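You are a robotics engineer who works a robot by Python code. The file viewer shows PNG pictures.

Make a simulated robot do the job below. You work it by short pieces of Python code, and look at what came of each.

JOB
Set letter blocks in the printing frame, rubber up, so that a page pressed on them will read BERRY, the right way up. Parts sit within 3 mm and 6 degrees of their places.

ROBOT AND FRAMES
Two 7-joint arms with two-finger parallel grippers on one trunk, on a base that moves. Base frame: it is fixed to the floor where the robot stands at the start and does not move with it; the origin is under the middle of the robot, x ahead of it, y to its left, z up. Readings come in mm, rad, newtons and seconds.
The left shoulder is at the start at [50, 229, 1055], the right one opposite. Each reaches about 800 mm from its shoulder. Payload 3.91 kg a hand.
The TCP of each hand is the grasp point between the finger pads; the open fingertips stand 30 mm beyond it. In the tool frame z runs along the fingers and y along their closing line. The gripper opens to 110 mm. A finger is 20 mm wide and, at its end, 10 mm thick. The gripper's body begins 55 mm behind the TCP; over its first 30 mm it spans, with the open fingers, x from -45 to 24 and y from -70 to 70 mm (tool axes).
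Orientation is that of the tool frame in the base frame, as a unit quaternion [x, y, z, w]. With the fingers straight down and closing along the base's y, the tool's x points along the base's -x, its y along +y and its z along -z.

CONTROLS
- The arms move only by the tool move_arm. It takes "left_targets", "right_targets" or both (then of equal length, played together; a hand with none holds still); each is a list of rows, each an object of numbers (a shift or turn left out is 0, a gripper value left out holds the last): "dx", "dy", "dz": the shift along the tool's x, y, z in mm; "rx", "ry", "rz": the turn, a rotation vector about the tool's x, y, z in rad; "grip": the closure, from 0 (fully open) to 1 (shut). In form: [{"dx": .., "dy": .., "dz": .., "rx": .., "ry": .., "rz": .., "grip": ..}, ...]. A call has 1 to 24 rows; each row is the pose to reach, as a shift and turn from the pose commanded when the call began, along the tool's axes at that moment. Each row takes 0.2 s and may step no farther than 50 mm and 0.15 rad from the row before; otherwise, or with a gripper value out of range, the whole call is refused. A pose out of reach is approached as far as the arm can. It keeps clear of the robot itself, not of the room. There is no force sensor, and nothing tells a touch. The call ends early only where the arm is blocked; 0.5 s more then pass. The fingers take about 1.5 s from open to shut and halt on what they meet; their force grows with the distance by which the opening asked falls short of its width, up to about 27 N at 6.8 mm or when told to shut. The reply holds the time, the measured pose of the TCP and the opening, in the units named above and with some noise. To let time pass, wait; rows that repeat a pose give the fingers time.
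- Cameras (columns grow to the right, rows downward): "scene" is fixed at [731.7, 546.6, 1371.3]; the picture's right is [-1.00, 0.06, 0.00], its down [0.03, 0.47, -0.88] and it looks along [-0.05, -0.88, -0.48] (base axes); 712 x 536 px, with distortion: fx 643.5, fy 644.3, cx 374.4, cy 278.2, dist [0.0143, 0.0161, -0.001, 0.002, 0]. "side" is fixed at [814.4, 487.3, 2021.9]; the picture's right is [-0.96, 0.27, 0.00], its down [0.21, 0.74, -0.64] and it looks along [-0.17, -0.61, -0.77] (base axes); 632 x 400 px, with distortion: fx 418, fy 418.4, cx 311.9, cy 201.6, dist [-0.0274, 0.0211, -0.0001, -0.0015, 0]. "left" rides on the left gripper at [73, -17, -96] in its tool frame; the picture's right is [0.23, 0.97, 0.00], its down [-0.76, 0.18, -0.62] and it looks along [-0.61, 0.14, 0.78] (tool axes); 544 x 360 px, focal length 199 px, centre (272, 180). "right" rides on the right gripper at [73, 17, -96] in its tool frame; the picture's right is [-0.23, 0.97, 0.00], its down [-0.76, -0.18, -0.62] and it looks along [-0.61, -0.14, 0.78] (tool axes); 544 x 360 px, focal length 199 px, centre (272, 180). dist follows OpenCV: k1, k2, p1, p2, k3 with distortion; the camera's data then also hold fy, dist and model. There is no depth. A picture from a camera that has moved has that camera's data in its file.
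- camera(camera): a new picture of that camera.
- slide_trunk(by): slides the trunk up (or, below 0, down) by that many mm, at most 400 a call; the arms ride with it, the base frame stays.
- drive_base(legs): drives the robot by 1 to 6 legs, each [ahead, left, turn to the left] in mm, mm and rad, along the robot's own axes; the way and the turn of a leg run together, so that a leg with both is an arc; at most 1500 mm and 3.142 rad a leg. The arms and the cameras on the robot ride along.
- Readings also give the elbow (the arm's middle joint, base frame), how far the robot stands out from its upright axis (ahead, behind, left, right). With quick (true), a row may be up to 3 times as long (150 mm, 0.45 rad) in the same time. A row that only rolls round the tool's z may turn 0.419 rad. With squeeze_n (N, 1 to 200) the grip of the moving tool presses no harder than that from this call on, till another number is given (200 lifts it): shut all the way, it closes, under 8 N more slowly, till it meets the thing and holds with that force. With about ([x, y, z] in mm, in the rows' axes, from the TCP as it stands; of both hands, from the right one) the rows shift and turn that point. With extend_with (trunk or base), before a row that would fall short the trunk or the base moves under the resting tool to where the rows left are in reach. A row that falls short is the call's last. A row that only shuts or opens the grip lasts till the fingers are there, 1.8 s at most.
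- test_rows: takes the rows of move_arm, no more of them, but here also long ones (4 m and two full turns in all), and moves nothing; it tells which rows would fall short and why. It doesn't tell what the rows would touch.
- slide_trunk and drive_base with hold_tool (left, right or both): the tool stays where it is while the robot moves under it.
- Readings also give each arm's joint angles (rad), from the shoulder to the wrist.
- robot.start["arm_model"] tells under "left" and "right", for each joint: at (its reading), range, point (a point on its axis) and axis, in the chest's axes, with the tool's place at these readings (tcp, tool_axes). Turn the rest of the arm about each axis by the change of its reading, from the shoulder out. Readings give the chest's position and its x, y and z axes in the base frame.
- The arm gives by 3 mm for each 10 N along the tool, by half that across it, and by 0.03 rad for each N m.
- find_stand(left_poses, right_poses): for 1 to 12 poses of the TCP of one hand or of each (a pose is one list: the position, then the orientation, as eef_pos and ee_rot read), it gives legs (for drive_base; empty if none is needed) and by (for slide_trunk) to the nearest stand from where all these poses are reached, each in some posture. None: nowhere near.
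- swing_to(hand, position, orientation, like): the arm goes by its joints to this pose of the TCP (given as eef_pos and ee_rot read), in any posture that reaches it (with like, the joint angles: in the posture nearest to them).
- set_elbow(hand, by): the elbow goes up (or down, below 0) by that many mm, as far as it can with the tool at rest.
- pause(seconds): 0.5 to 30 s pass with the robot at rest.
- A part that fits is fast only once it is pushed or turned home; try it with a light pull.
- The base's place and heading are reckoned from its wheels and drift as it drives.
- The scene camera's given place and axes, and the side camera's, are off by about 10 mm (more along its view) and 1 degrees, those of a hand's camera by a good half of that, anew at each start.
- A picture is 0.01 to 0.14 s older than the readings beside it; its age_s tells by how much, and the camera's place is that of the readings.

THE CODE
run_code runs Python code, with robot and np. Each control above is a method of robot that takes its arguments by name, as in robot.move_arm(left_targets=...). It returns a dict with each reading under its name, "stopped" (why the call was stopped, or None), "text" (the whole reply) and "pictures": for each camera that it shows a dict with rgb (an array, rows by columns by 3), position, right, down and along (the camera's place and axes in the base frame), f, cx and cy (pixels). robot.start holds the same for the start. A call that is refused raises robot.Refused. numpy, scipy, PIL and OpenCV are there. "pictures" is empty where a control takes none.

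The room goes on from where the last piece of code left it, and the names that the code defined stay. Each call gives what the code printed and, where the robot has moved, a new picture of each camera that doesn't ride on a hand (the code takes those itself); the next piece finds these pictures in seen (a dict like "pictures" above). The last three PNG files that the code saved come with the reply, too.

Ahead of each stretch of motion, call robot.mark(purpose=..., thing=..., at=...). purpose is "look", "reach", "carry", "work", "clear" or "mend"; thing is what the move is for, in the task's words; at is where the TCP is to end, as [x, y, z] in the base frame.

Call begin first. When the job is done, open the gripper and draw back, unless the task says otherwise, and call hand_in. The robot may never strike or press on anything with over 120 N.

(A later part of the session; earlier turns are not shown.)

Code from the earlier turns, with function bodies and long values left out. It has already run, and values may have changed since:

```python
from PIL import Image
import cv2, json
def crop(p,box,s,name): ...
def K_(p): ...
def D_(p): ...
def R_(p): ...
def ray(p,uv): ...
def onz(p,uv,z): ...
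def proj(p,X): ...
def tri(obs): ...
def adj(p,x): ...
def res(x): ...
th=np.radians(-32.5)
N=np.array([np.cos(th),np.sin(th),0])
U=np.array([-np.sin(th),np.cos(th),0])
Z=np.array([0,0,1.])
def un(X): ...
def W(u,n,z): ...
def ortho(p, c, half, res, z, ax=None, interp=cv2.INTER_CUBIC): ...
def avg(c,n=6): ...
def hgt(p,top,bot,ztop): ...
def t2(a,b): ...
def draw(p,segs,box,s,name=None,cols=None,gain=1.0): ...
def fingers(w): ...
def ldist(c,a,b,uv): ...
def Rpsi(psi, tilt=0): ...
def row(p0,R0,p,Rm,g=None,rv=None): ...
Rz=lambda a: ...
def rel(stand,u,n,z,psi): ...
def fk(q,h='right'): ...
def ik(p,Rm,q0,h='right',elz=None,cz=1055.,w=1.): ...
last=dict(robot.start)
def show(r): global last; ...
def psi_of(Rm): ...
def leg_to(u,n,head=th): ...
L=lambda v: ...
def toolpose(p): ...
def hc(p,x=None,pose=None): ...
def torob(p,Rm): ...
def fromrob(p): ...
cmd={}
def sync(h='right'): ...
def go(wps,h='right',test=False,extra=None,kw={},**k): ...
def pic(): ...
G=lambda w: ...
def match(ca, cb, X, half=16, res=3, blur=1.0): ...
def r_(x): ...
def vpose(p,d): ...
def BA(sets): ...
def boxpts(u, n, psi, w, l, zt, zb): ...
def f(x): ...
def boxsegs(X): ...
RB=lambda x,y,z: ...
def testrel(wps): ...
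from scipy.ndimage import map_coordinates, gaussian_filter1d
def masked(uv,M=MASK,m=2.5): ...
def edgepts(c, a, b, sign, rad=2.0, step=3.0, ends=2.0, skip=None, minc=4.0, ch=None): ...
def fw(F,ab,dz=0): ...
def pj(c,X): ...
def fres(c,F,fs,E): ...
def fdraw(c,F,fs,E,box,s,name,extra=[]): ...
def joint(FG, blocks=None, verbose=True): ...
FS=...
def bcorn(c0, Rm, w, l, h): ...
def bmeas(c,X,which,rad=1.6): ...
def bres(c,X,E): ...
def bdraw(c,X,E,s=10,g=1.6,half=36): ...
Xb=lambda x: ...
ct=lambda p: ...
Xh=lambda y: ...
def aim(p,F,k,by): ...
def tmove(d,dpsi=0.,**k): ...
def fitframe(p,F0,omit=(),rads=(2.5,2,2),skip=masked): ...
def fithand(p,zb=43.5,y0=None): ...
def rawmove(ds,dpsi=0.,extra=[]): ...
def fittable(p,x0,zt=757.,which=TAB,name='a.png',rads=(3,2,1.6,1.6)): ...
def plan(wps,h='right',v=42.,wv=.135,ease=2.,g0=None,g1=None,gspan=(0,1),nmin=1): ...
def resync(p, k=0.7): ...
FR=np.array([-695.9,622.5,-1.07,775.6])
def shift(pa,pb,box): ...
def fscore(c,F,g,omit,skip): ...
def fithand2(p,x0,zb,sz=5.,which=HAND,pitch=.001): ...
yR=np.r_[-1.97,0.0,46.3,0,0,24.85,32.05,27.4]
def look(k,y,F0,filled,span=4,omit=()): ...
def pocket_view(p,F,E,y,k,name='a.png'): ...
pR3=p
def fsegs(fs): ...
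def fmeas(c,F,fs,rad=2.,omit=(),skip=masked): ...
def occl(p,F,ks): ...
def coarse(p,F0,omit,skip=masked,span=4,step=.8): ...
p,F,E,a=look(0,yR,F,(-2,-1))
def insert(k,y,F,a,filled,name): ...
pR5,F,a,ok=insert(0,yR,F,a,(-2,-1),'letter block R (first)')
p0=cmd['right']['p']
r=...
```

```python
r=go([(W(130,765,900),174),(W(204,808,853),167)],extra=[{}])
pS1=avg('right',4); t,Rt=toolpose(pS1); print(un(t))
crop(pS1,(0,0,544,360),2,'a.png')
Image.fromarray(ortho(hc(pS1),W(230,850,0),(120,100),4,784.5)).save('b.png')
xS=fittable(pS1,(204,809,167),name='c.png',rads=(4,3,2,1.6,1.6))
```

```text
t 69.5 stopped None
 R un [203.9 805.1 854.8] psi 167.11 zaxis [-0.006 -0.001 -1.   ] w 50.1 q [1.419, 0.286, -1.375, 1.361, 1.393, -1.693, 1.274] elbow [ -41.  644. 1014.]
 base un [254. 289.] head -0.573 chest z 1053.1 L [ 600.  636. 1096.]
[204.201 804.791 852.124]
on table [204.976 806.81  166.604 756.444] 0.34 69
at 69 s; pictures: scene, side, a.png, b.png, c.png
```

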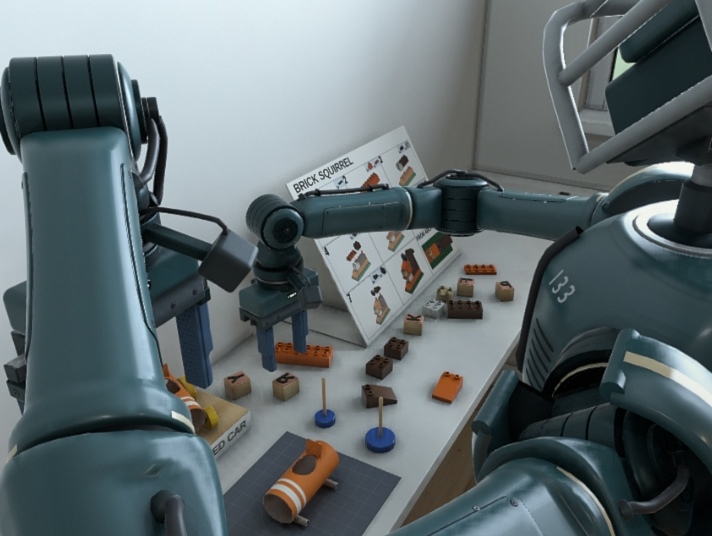

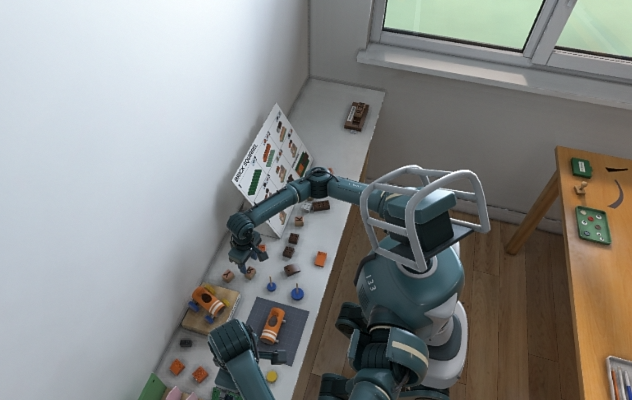

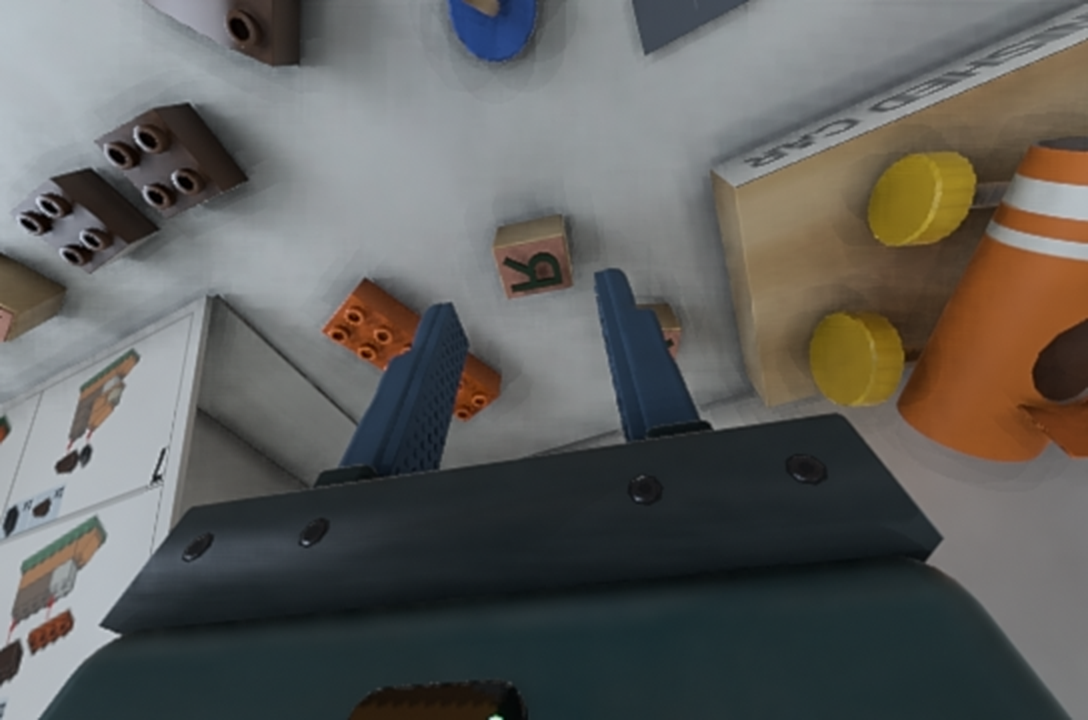

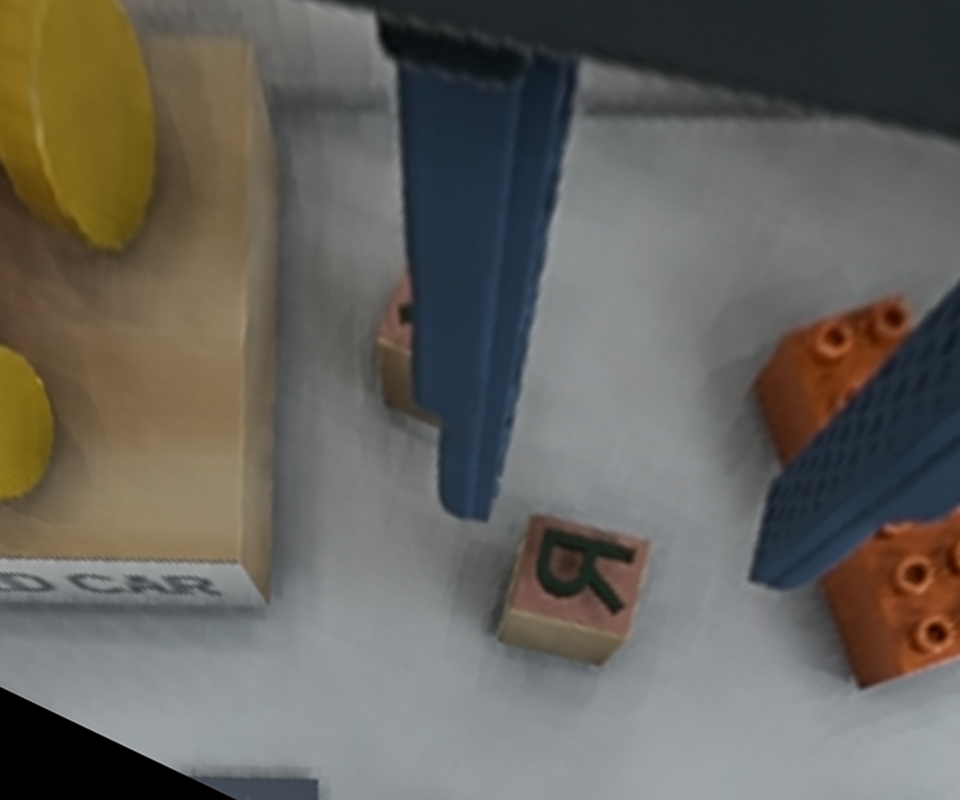

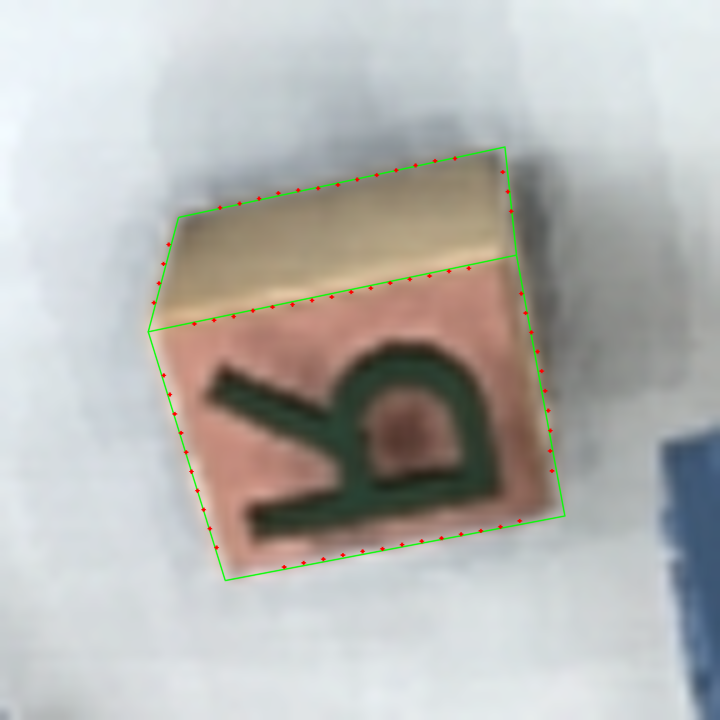

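```python
resync(pS1,.4)
tg=W(xS[0],xS[1],800.0); robot.mark(purpose='reach',thing='letter block R (second)',at=L(tg))
r=go([(tg+Z*22,xS[2]),(tg,xS[2])],v=20,nmin=4,extra=[{},{'grip':G(22)}])
pS2=avg('right',4); t,Rt=toolpose(pS2); print(un(t),psi_of(Rt),un(Rt[:,2]))
zbS=(t[2]+r['right_eef_pos'][2])/2-756.8; print(zbS); yS,E=fithand2(pS2,0,zbS,1.); Image.fromarray(bdraw(ct(pS2),Xh(yS),E,10)).save('c.png')
crop(pS2,(0,0,544,360),2,'a.png')
c=hc(pS1)
for uv in[(560/2,447/2),(615/2,433/2),(730/2,402/2),(750/2,396/2)]: print('table back',np.round(un(onz(c,uv,757))))
for uv in[(560/2,451/2),(615/2,437/2),(790/2,412/2)]: print('wall foot',np.round(un(onz(c,uv,757))))
for uv in[(735/2,186/2),(770/2,405/2)]: print('plinth',np.round(un(onz(c,uv,780))))
```

```text
t 71.4 stopped None
 R un [205.6 807.5 799.9] psi 166.49 zaxis [-0.001  0.006 -1.   ] w 31.0 q [1.33, 0.278, -1.41, 1.333, 1.318, -1.602, 1.265] elbow [-42. 635. 988.]
 base un [254. 289.] head -0.573 chest z 1053.1 L [ 602.  637. 1097.]
[205.643 807.757 799.991] 166.52087815843643 [-0.002  0.006 -1.   ]
43.145325417538515
in hand [-0.475 -0.144 43.628  0.    -0.001] 0.42 67
table back [153. 952. 757.]
table back [195. 955. 757.]
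table back [273. 958. 757.]
table back [286. 958. 757.]
wall foot [151. 956. 757.]
wall foot [193. 959. 757.]
wall foot [308. 985. 757.]
plinth [292. 811. 780.]
plinth [290. 944. 780.]
at 71 s; pictures: scene, side, c.png, a.png
```

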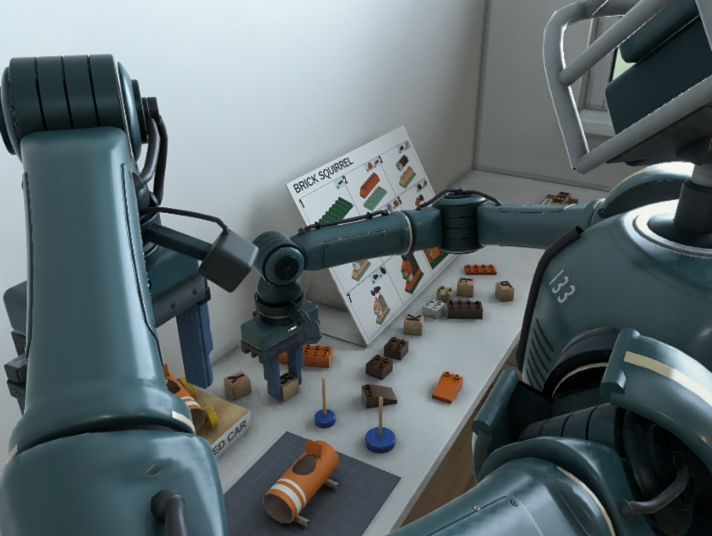

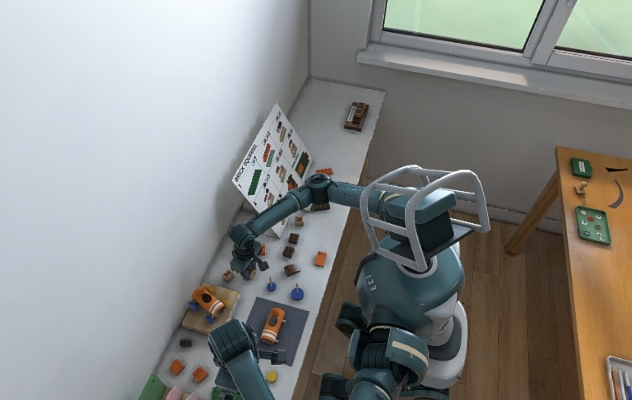

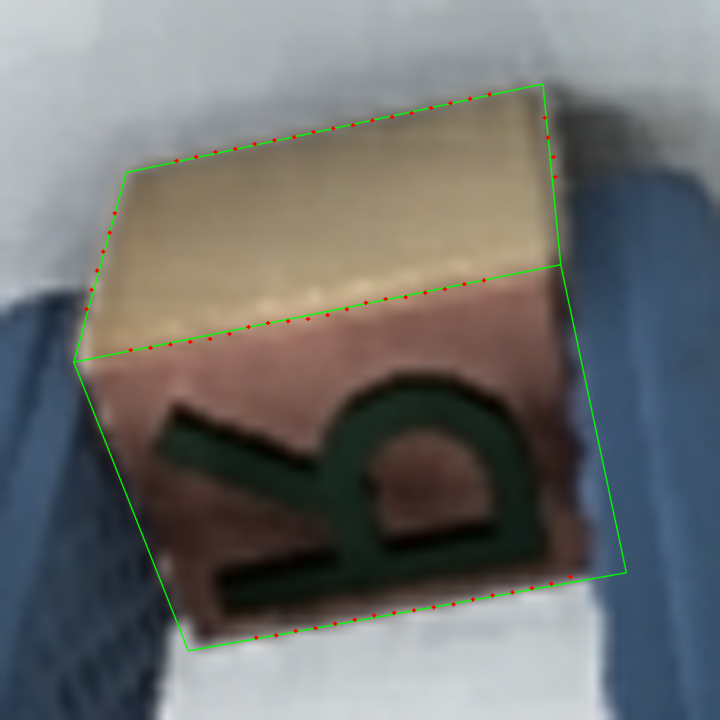

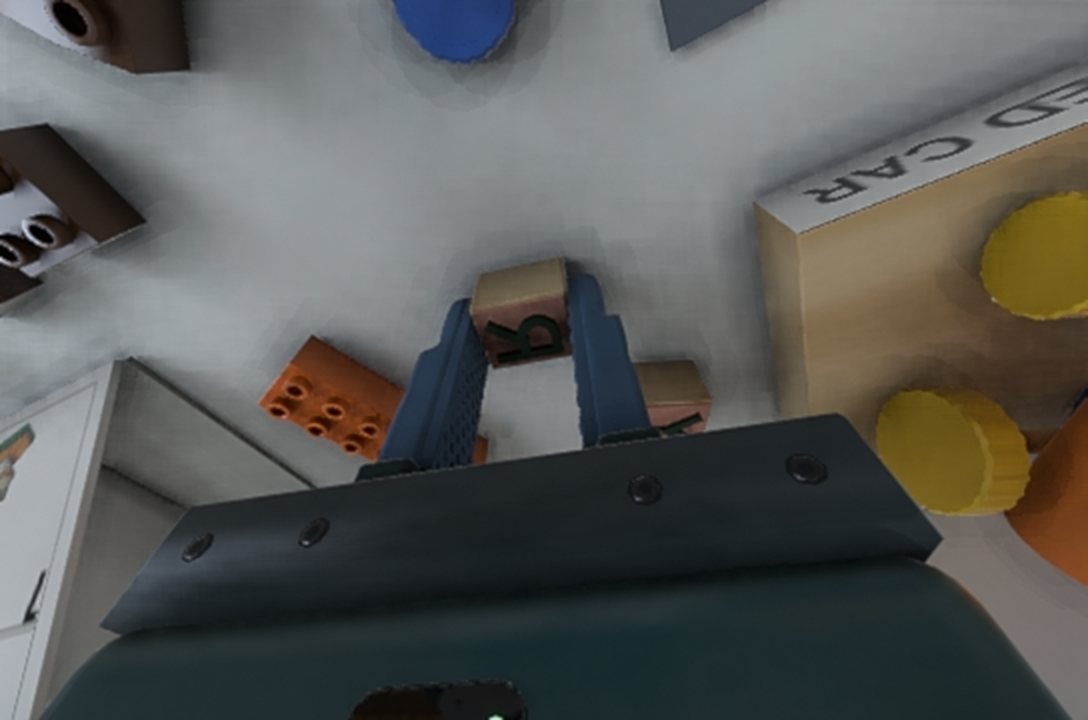

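```python
yS=np.r_[-.4,0.0,43.5,0,0,24.85,32.05,27.4]
resync(pS2,.3)
robot.mark(purpose='carry',thing='letter block R (second)',at=L(fw(FR,(30,0),33.5)))
p0=cmd['right']['p']; hd=np.degrees(last['robot x, y, heading'][2]-th)
r=go([(p0+Z*42,165),(W(120,745,890),152),(RB(385,-400,885),110),(RB(382,-558,868),89.8+hd)],wv=.14,v=44)
if r and not r['stopped']:
    r=robot.drive_base(legs=[[-42.,-365.,0.]]); show(r); sync()
    p=avg('right',4); F0,s_=coarse(p,FR,(-2,-1,0),span=20,step=1.6); print(F0,s_)
    p,F,E,a=look(1,yS,F0,(-2,-1,0),span=2.4); pocket_view(p,F,E,yS,1); pS3=p; print('letter',shift(pS2,p,(242,158,282,176)))
```

```text
t 75.0 stopped None
 R un [-307.7  670.   868. ] psi 89.89 zaxis [ 0.004  0.002 -1.   ] w 31.0 q [1.155, 1.532, -1.136, 1.52, 1.557, -1.588, 1.555] elbow [-284.  372. 1053.]
 base un [254. 289.] head -0.573 chest z 1055.5 L [ 602.  637. 1097.]
t 79.0 stopped None
 R un [-662.7  627.   867.8] psi 89.63 zaxis [ 0.001  0.003 -1.   ] w 31.0 q [1.155, 1.534, -1.136, 1.524, 1.557, -1.588, 1.557] elbow [-637.  329. 1055.]
 base un [-98. 249.] head -0.574 chest z 1056.8 L [ 245.  598. 1097.]
[-691.9   620.1    -1.07  777.6 ] 0.4987255715130505
tool [-664.69   626.302  867.367] 89.48 [-0.     0.003 -1.   ]
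frame [-692.281  620.816   -1.333  778.661] rms 0.56 260
aim (array([ 2.774, -5.059, 45.191]), np.float64(-0.8106926806787271)) score 0.5
letter (-0.125, -0.25, 0.94)
at 79 s; pictures: scene, side, a.png
```

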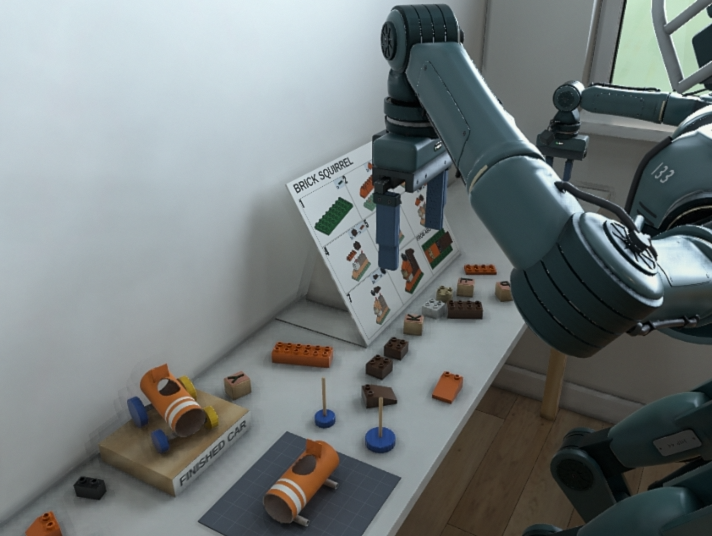

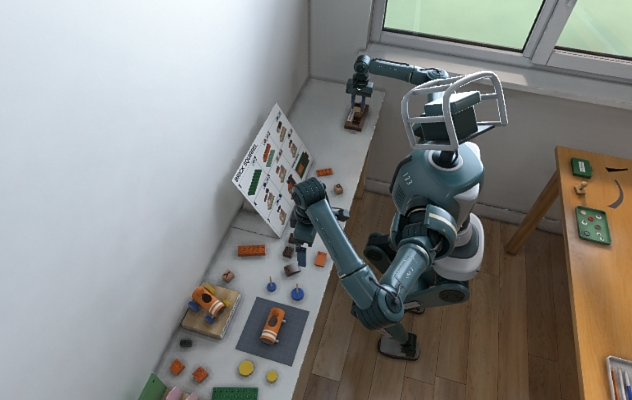

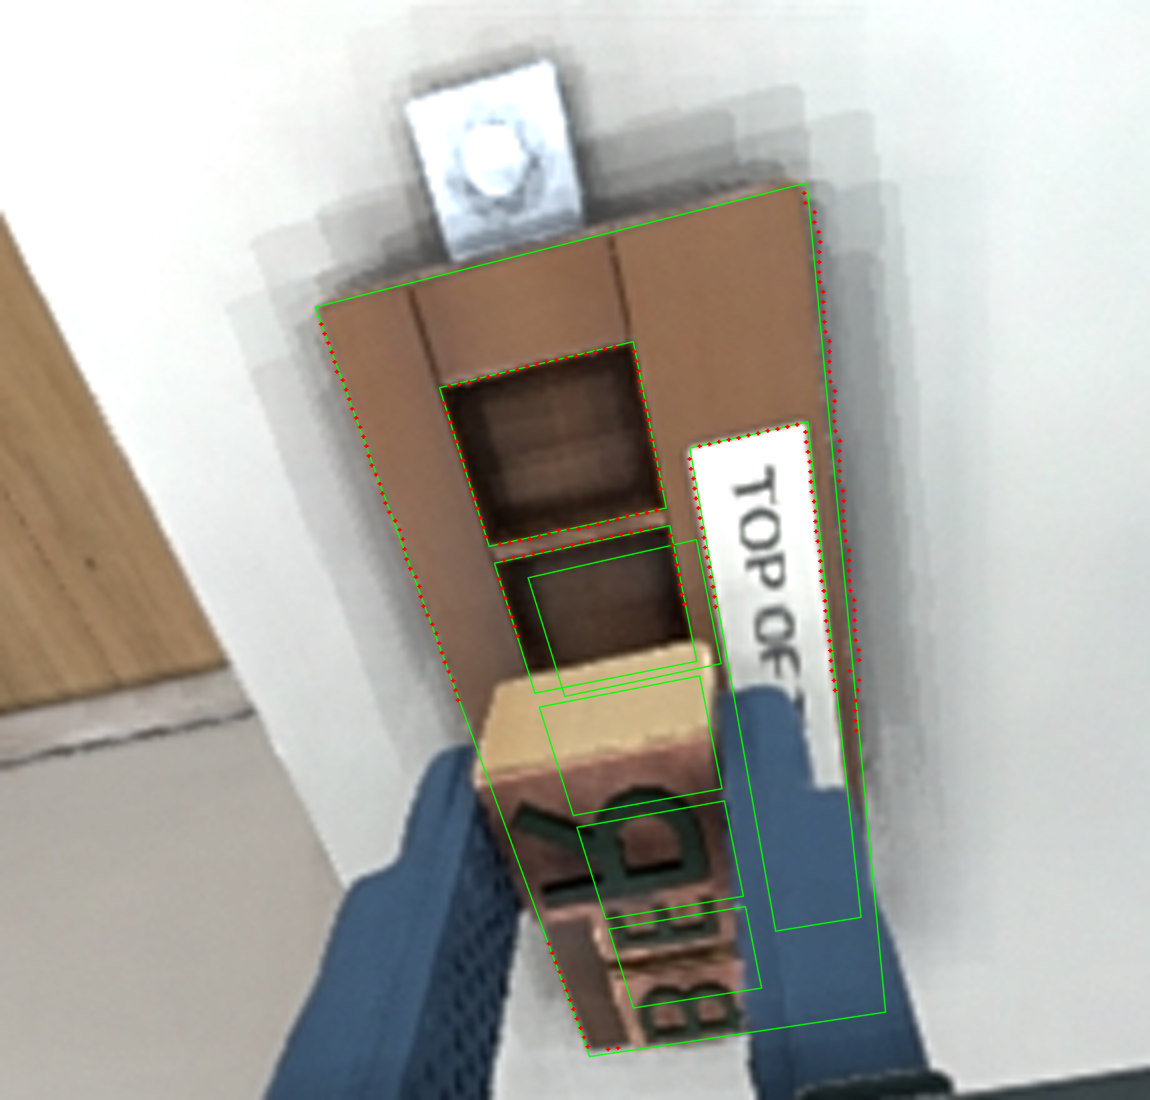

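```python
OM=(('s',20),)
p,F,E,a=look(1,yS,F,(-2,-1,0),span=2.4,omit=OM)
(dx,dy,dz),dp=a; robot.mark(purpose='carry',thing='letter block R (second)',at=L(fw(F,(30,0),33.5)))
rawmove([(.5*dx,.5*dy,8),(dx,dy,20),(dx,dy,33),(dx,dy,dz-5)],dp,extra=[{}])
p,F,E,a=look(1,yS,F,(-2,-1,0),omit=OM); pocket_view(p,F,E,yS,1)
```

```text
tool [-664.69   626.302  867.367] 89.48 [-0.     0.003 -1.   ]
frame [-692.602  620.513   -1.257  777.235] rms 0.16 205
aim (array([ 2.452, -5.403, 46.617]), np.float64(-0.7345664372855367)) score 0.52
t 80.1 stopped None
 R un [-660.7  621.5  825.7] psi 88.81 zaxis [ 0.001  0.003 -1.   ] w 31.0 q [1.077, 1.546, -1.19, 1.545, 1.564, -1.456, 1.581] elbow [-636.  323. 1049.]
 base un [-99. 248.] head -0.574 chest z 1056.8 L [ 245.  598. 1097.]
tool [-660.16   620.677  824.27 ] 88.73 [ 0.     0.001 -1.   ]
frame [-690.697  620.303   -1.232  775.489] rms 0.14 189
aim (array([-0.148,  0.24 ,  5.282]), np.float64(0.039452211018215166)) score 0.52
at 80 s; pictures: scene, side, a.png
```

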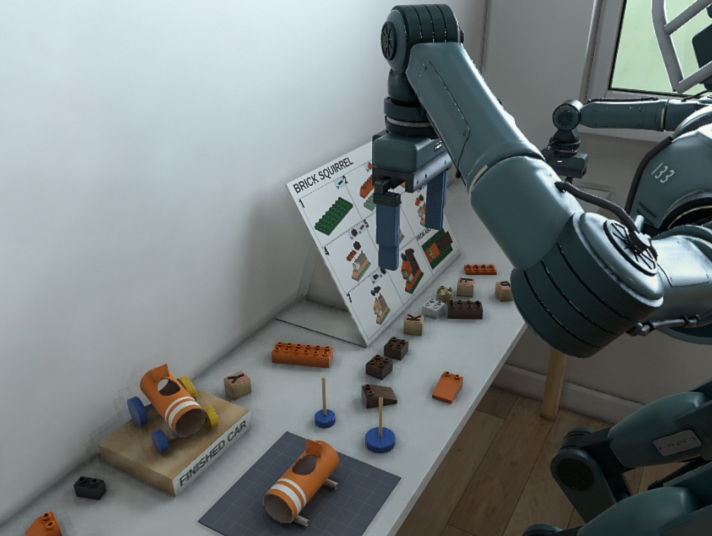

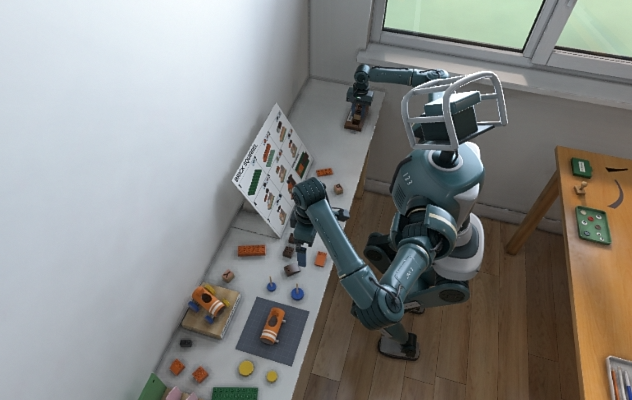

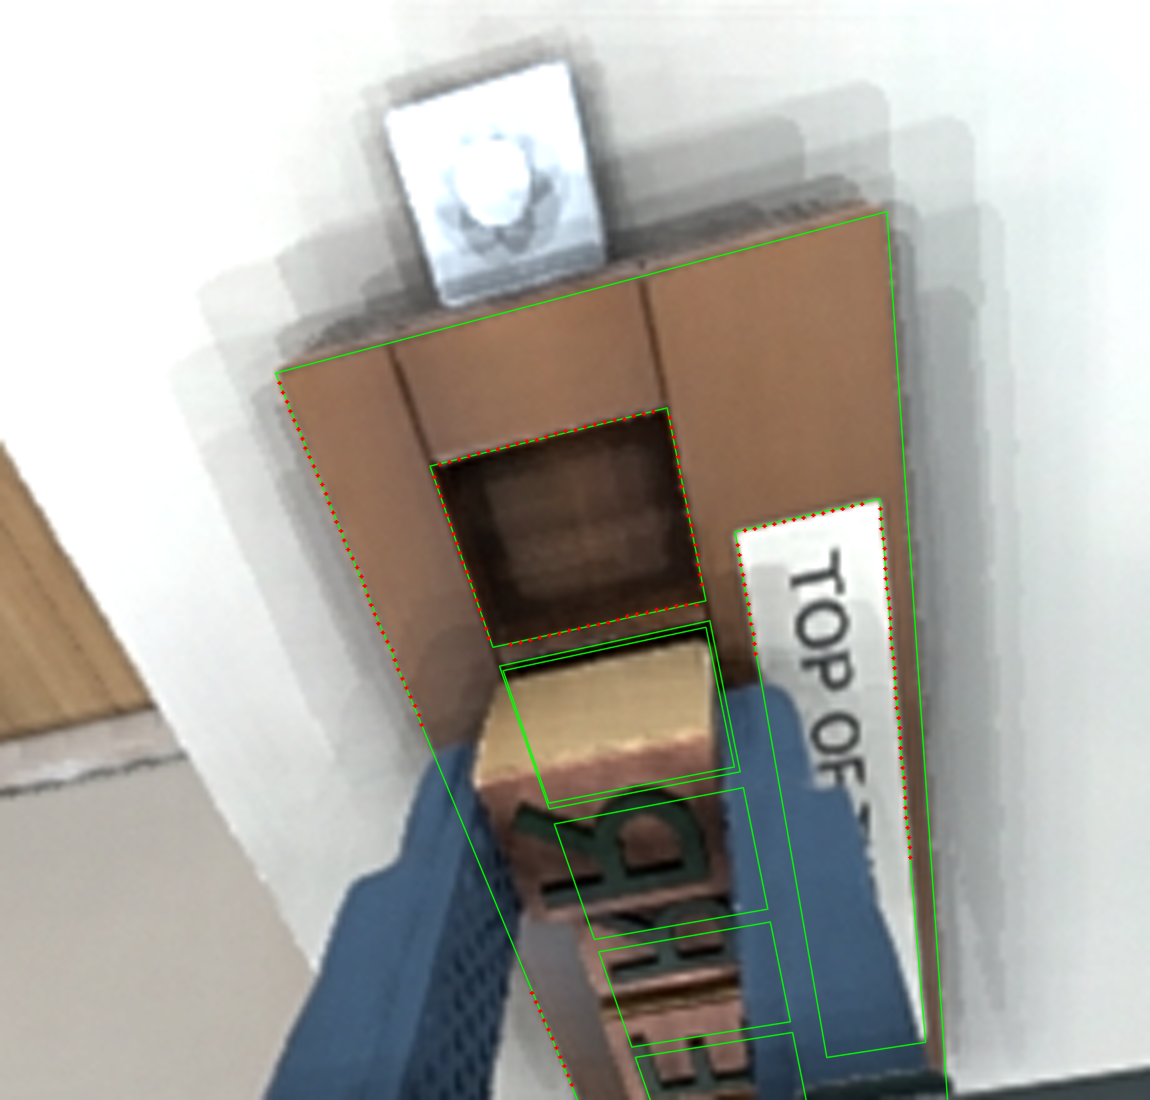

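```python
_look=look
def look(k,y,F0,filled,span=4,omit=OM): return _look(k,y,F0,filled,span,omit)
pS5,F,a,ok=insert(1,yS,F,a,(-2,-1,0),'letter block R (second)'); FR2=F.copy()
```

```text
t 81.3 stopped None
 R un [-661.7  621.7  814.9] psi 88.81 zaxis [ 0.001  0.003 -1.   ] w 31.0 q [1.059, 1.541, -1.201, 1.536, 1.562, -1.428, 1.578] elbow [-637.  327. 1049.]
 base un [-99. 248.] head -0.574 chest z 1056.8 L [ 245.  598. 1097.]
tool [-662.899  621.219  815.066] 88.71 [ 0.001  0.003 -1.   ]
frame [-692.536  620.728   -1.291  776.548] rms 0.15 170
aim (array([ 0.712,  0.074, -4.982]), np.float64(-0.005440766308367984)) score 0.54
t 82.0 stopped None
 R un [-661.5  622.2  810.4] psi 88.81 zaxis [ 0.001  0.003 -1.   ] w 31.0 q [1.051, 1.538, -1.208, 1.536, 1.56, -1.412, 1.58] elbow [-640.  327. 1050.]
 base un [-99. 248.] head -0.574 chest z 1056.8 L [ 245.  598. 1097.]
tool [-661.335  622.532  810.849] 88.8 [-0.001  0.003 -1.   ]
frame [-691.757  621.951   -1.286  777.442] rms 0.16 164
aim (array([  0.016,   0.007, -10.093]), np.float64(-0.08205390124619782)) score 0.55
t 82.8 stopped None
 R un [-661.4  622.1  810.3] psi 88.81 zaxis [ 0.001  0.003 -1.   ] w 50.0 q [1.051, 1.538, -1.208, 1.536, 1.56, -1.412, 1.58] elbow [-640.  327. 1050.]
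 base un [-99. 248.] head -0.574 chest z 1056.8 L [ 245.  598. 1097.]
at 83 s; pictures: scene, side, b.png
```

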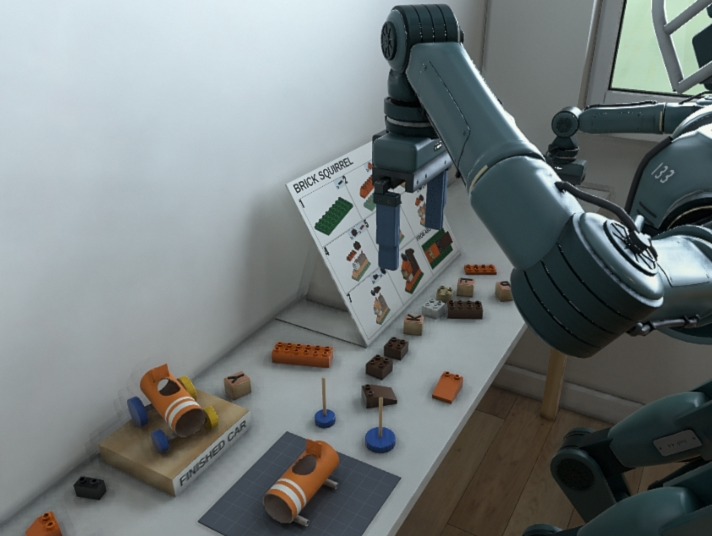

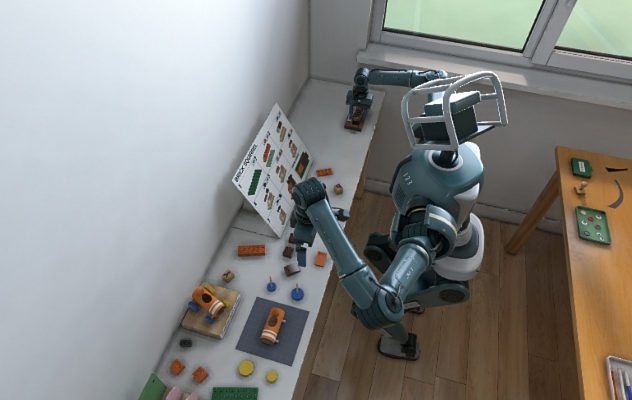

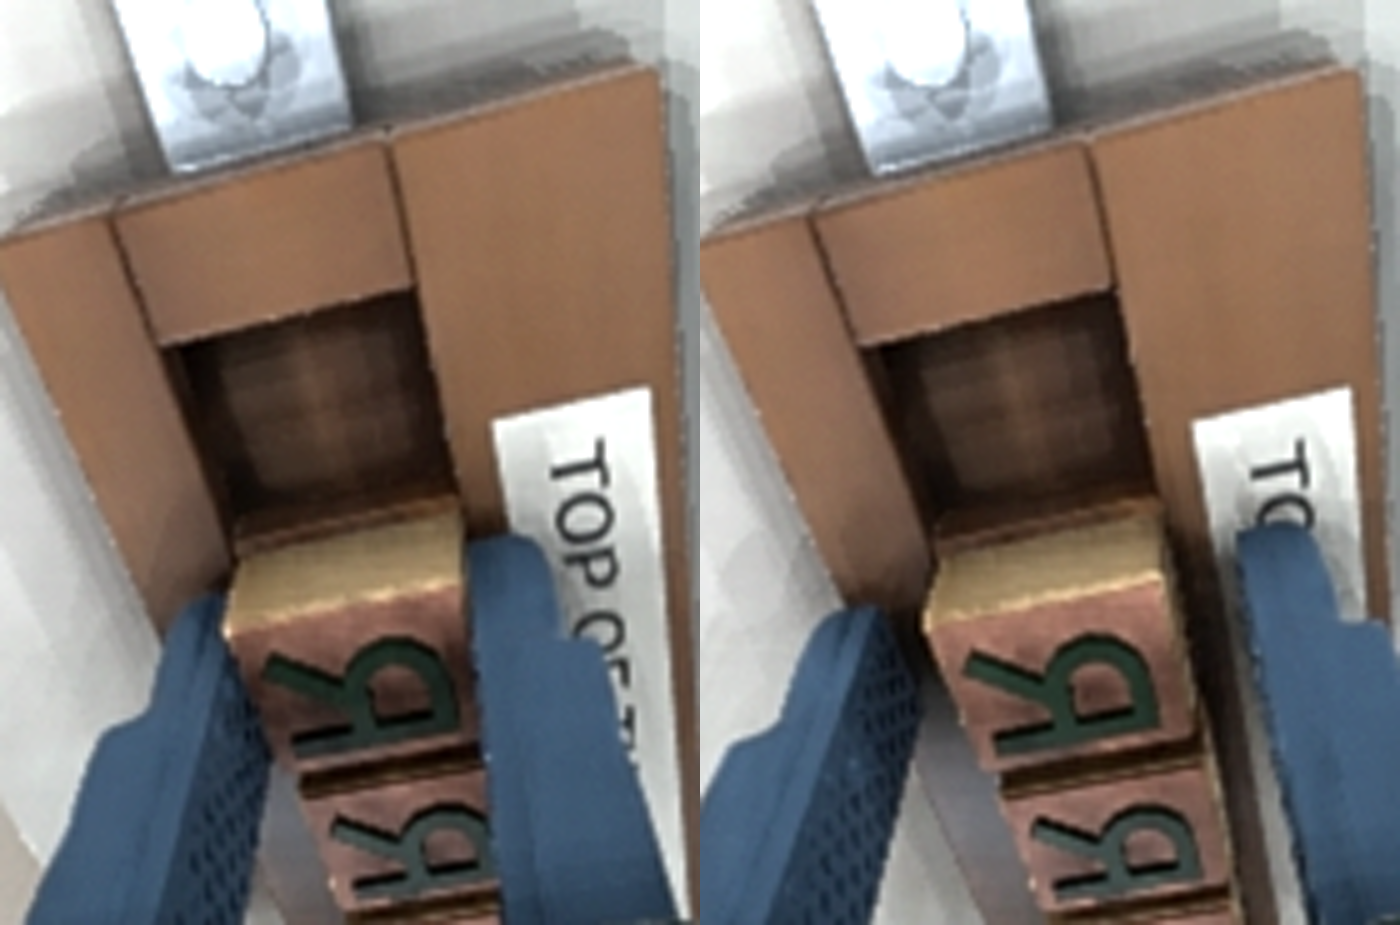

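```python
resync(pS5,.3)
robot.mark(purpose='reach',thing='letter block Y',at=L(W(240,872,800)))
p0=cmd['right']['p']
r=go([(p0+Z*36,90),(W(-610,626,885),102),(RB(400,-300,915),152)],wv=.14,v=44,ease=1.5,g0=G(50),g1=G(46),gspan=(.4,.6))
if r and not r['stopped']:
    r=robot.drive_base(legs=[[58.,440.,0.]]); show(r); sync()
    pY0=avg('right',4); crop(pY0,(0,0,544,360),2,'a.png')
    Image.fromarray(ortho(hc(pY0),W(150,800,0),(220,180),2.5,784.5)).save('b.png')
```

```text
t 85.2 stopped None
 R un [-400.4  644.7  914.6] psi 152.4 zaxis [ 0.002 -0.002 -1.   ] w 45.7 q [1.316, 1.148, -1.094, 2.026, 1.585, -1.834, 1.33] elbow [-605.  441. 1026.]
 base un [-99. 248.] head -0.574 chest z 1052.6 L [ 245.  598. 1097.]
t 89.7 stopped None
 R un [ 23.5 704.6 913.4] psi 152.75 zaxis [ 0.004 -0.    -1.   ] w 45.7 q [1.314, 1.15, -1.094, 2.026, 1.587, -1.833, 1.33] elbow [-184.  498. 1026.]
 base un [321. 309.] head -0.565 chest z 1052.9 L [ 670.  652. 1097.]
at 90 s; pictures: scene, side, a.png, b.png
```

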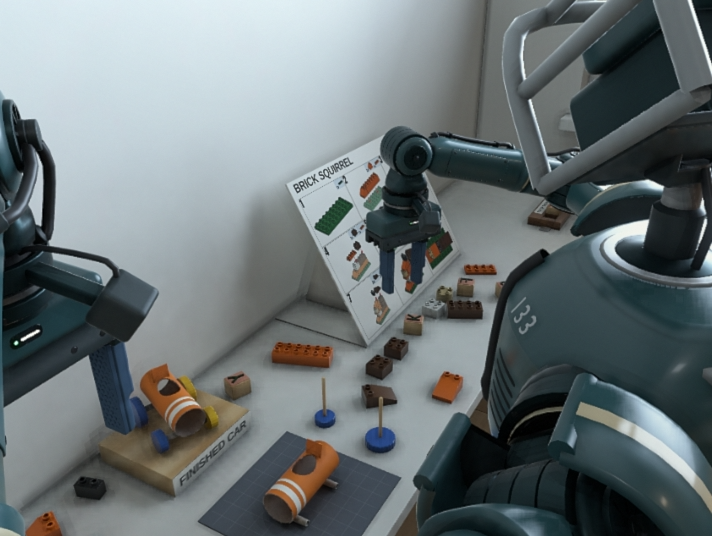

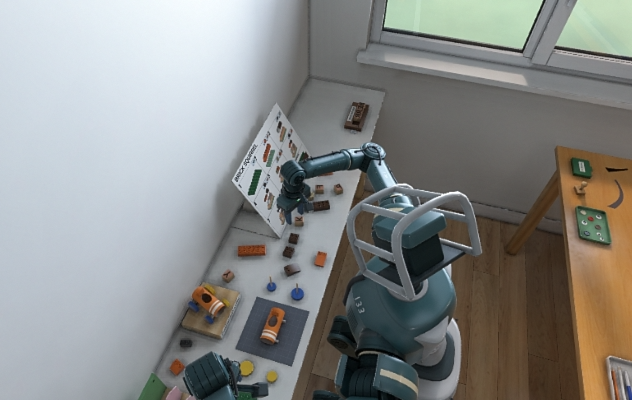

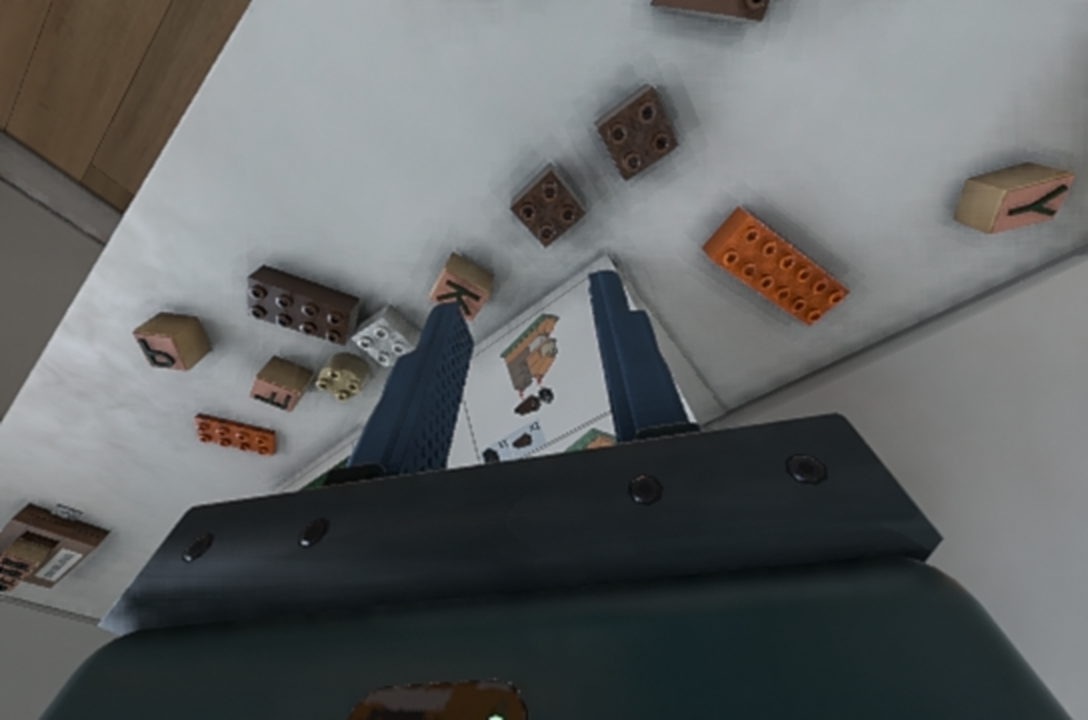

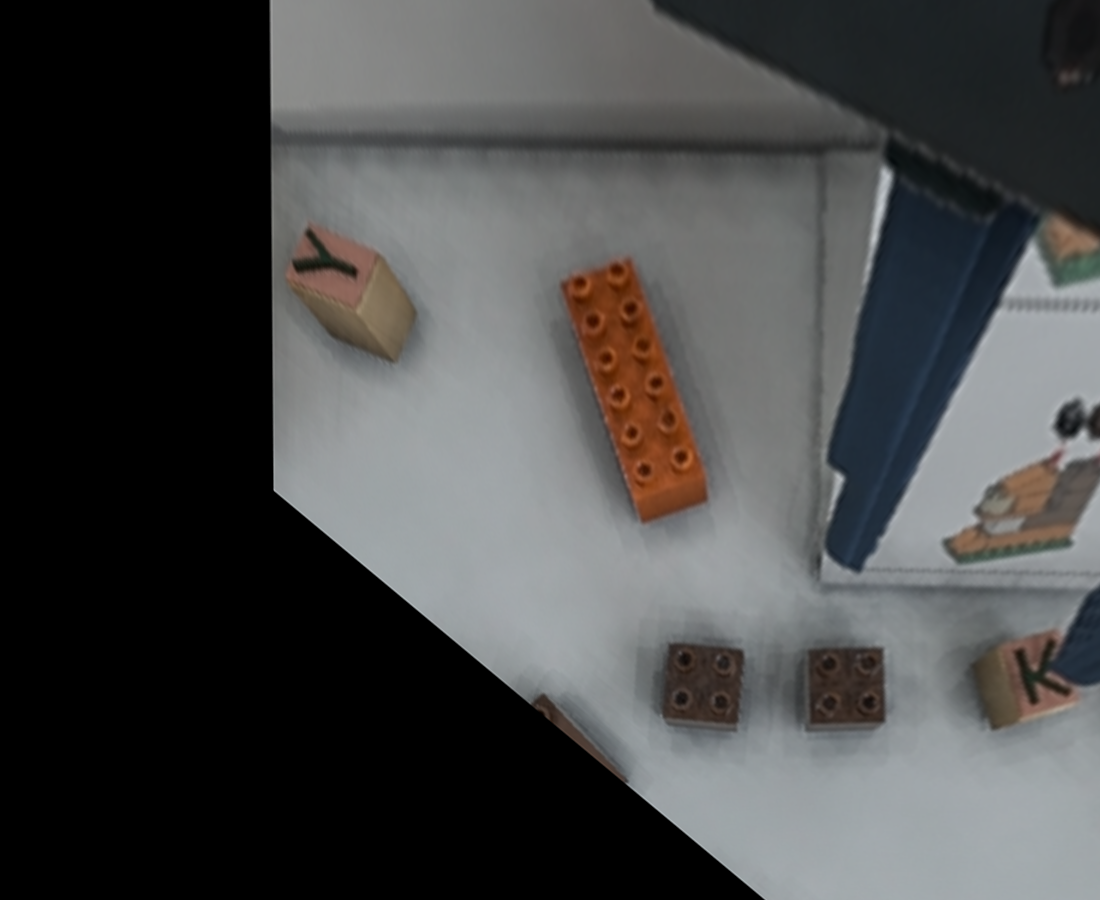

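```python
r=go([(W(160,790,905),155),(W(235,868,856),157)],extra=[{}])
pY1=avg('right',4); t,Rt=toolpose(pY1); print(un(t))
crop(pY1,(0,0,544,360),2,'a.png')
xY=fittable(pY1,(237,873,157),name='c.png',rads=(4,3,2,1.6,1.6))
crop(robot.camera(camera='scene')['pictures']['scene'],(120,160,360,420),4,'b.png')
```

```text
t 92.1 stopped None
 R un [234.8 866.1 856.5] psi 156.96 zaxis [ 0.004 -0.    -1.   ] w 45.7 q [1.44, 0.302, -1.375, 1.189, 1.4, -1.667, 1.269] elbow [  20.  661. 1023.]
 base un [321. 309.] head -0.565 chest z 1055.1 L [ 669.  652. 1097.]
[233.592 866.382 854.98 ]
on table [236.87  874.808 157.938 754.9  ] 0.48 67
at 92 s; pictures: scene, side, a.png, c.png, b.png
```

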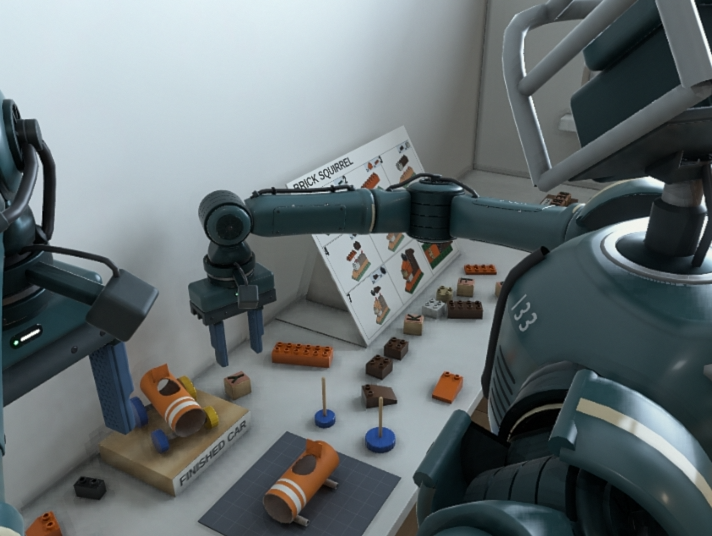

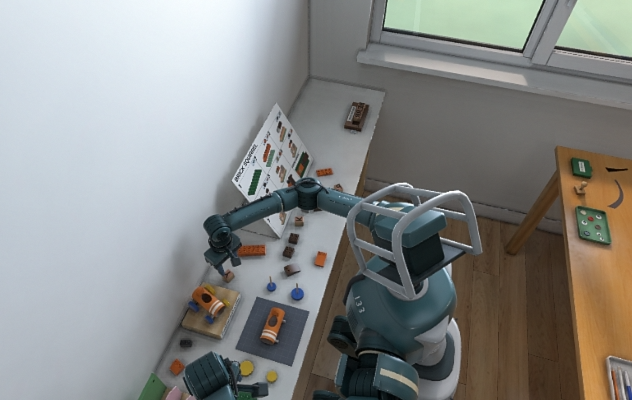

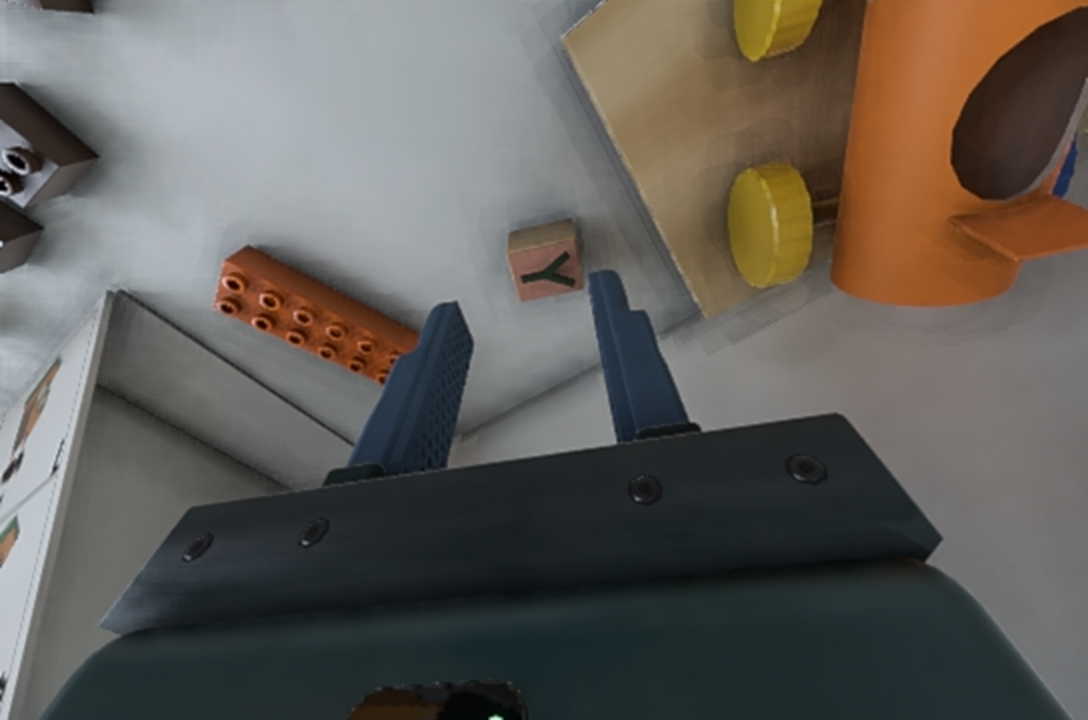

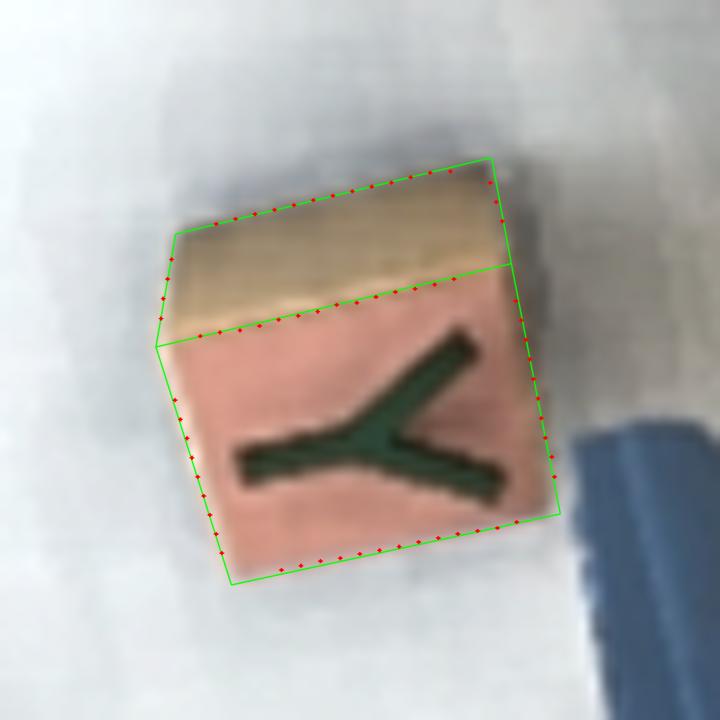

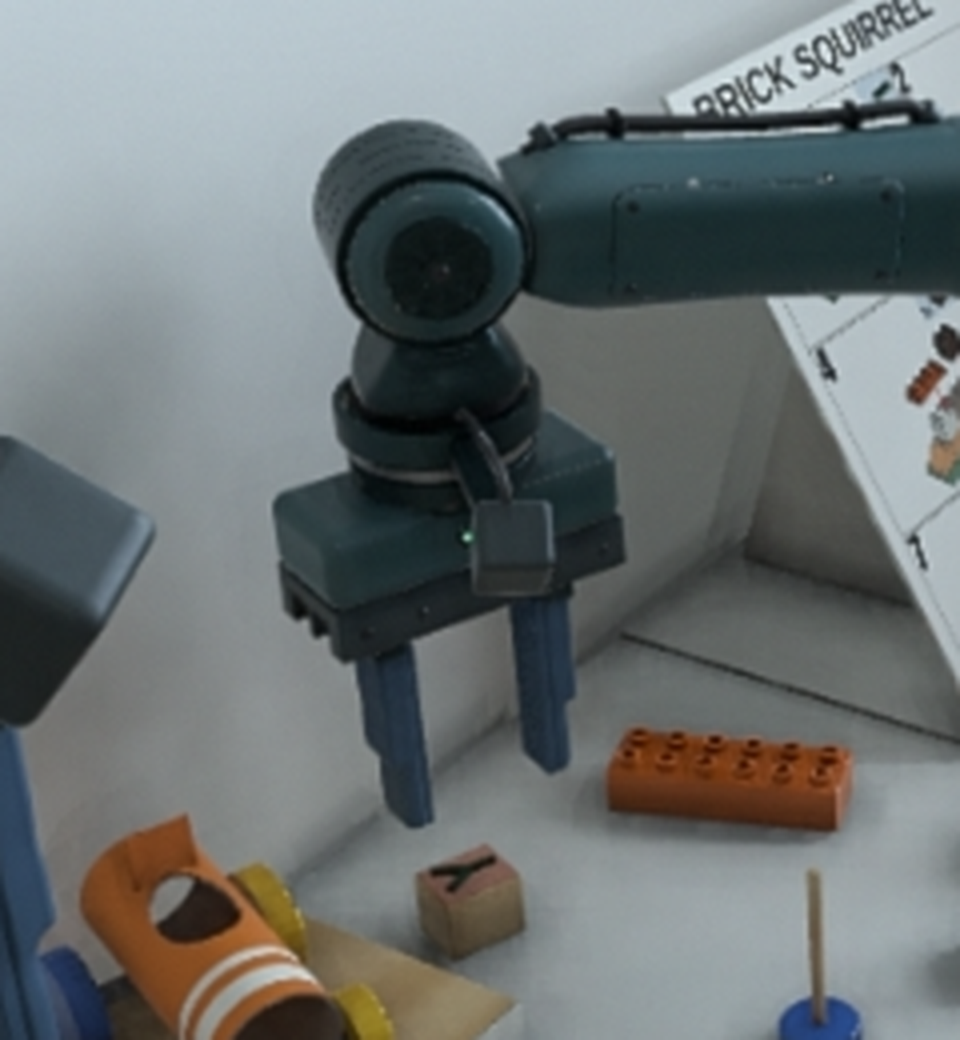

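```python
resync(pY1,.4)
tg=W(xY[0],xY[1]-.5,xY[3]+43.5); robot.mark(purpose='reach',thing='letter block Y',at=L(tg))
r=go([(tg+Z*25,xY[2]),(tg,xY[2])],v=20,nmin=4,extra=[{},{'grip':G(22)}])
pY2=avg('right',4); t,Rt=toolpose(pY2); print(un(t),psi_of(Rt),un(Rt[:,2]))
zbY=(t[2]+r['right_eef_pos'][2])/2-756.8; print(zbY); yY,E=fithand2(pY2,0,zbY,1.); Image.fromarray(bdraw(ct(pY2),Xh(yY),E,10)).save('c.png')
```

```text
t 94.1 stopped None
 R un [237.4 875.  799.9] psi 157.73 zaxis [ 0.004 -0.    -1.   ] w 30.9 q [1.353, 0.267, -1.401, 1.105, 1.337, -1.573, 1.21] elbow [ 32. 658. 994.]
 base un [321. 309.] head -0.565 chest z 1055.1 L [ 670.  652. 1097.]
[235.743 874.115 798.932] 157.85750312121337 [ 0.002 -0.001 -1.   ]
42.61624610388958
in hand [-0.457 -0.371 44.295  0.     0.001] 0.44 66
at 94 s; pictures: scene, side, c.png
```

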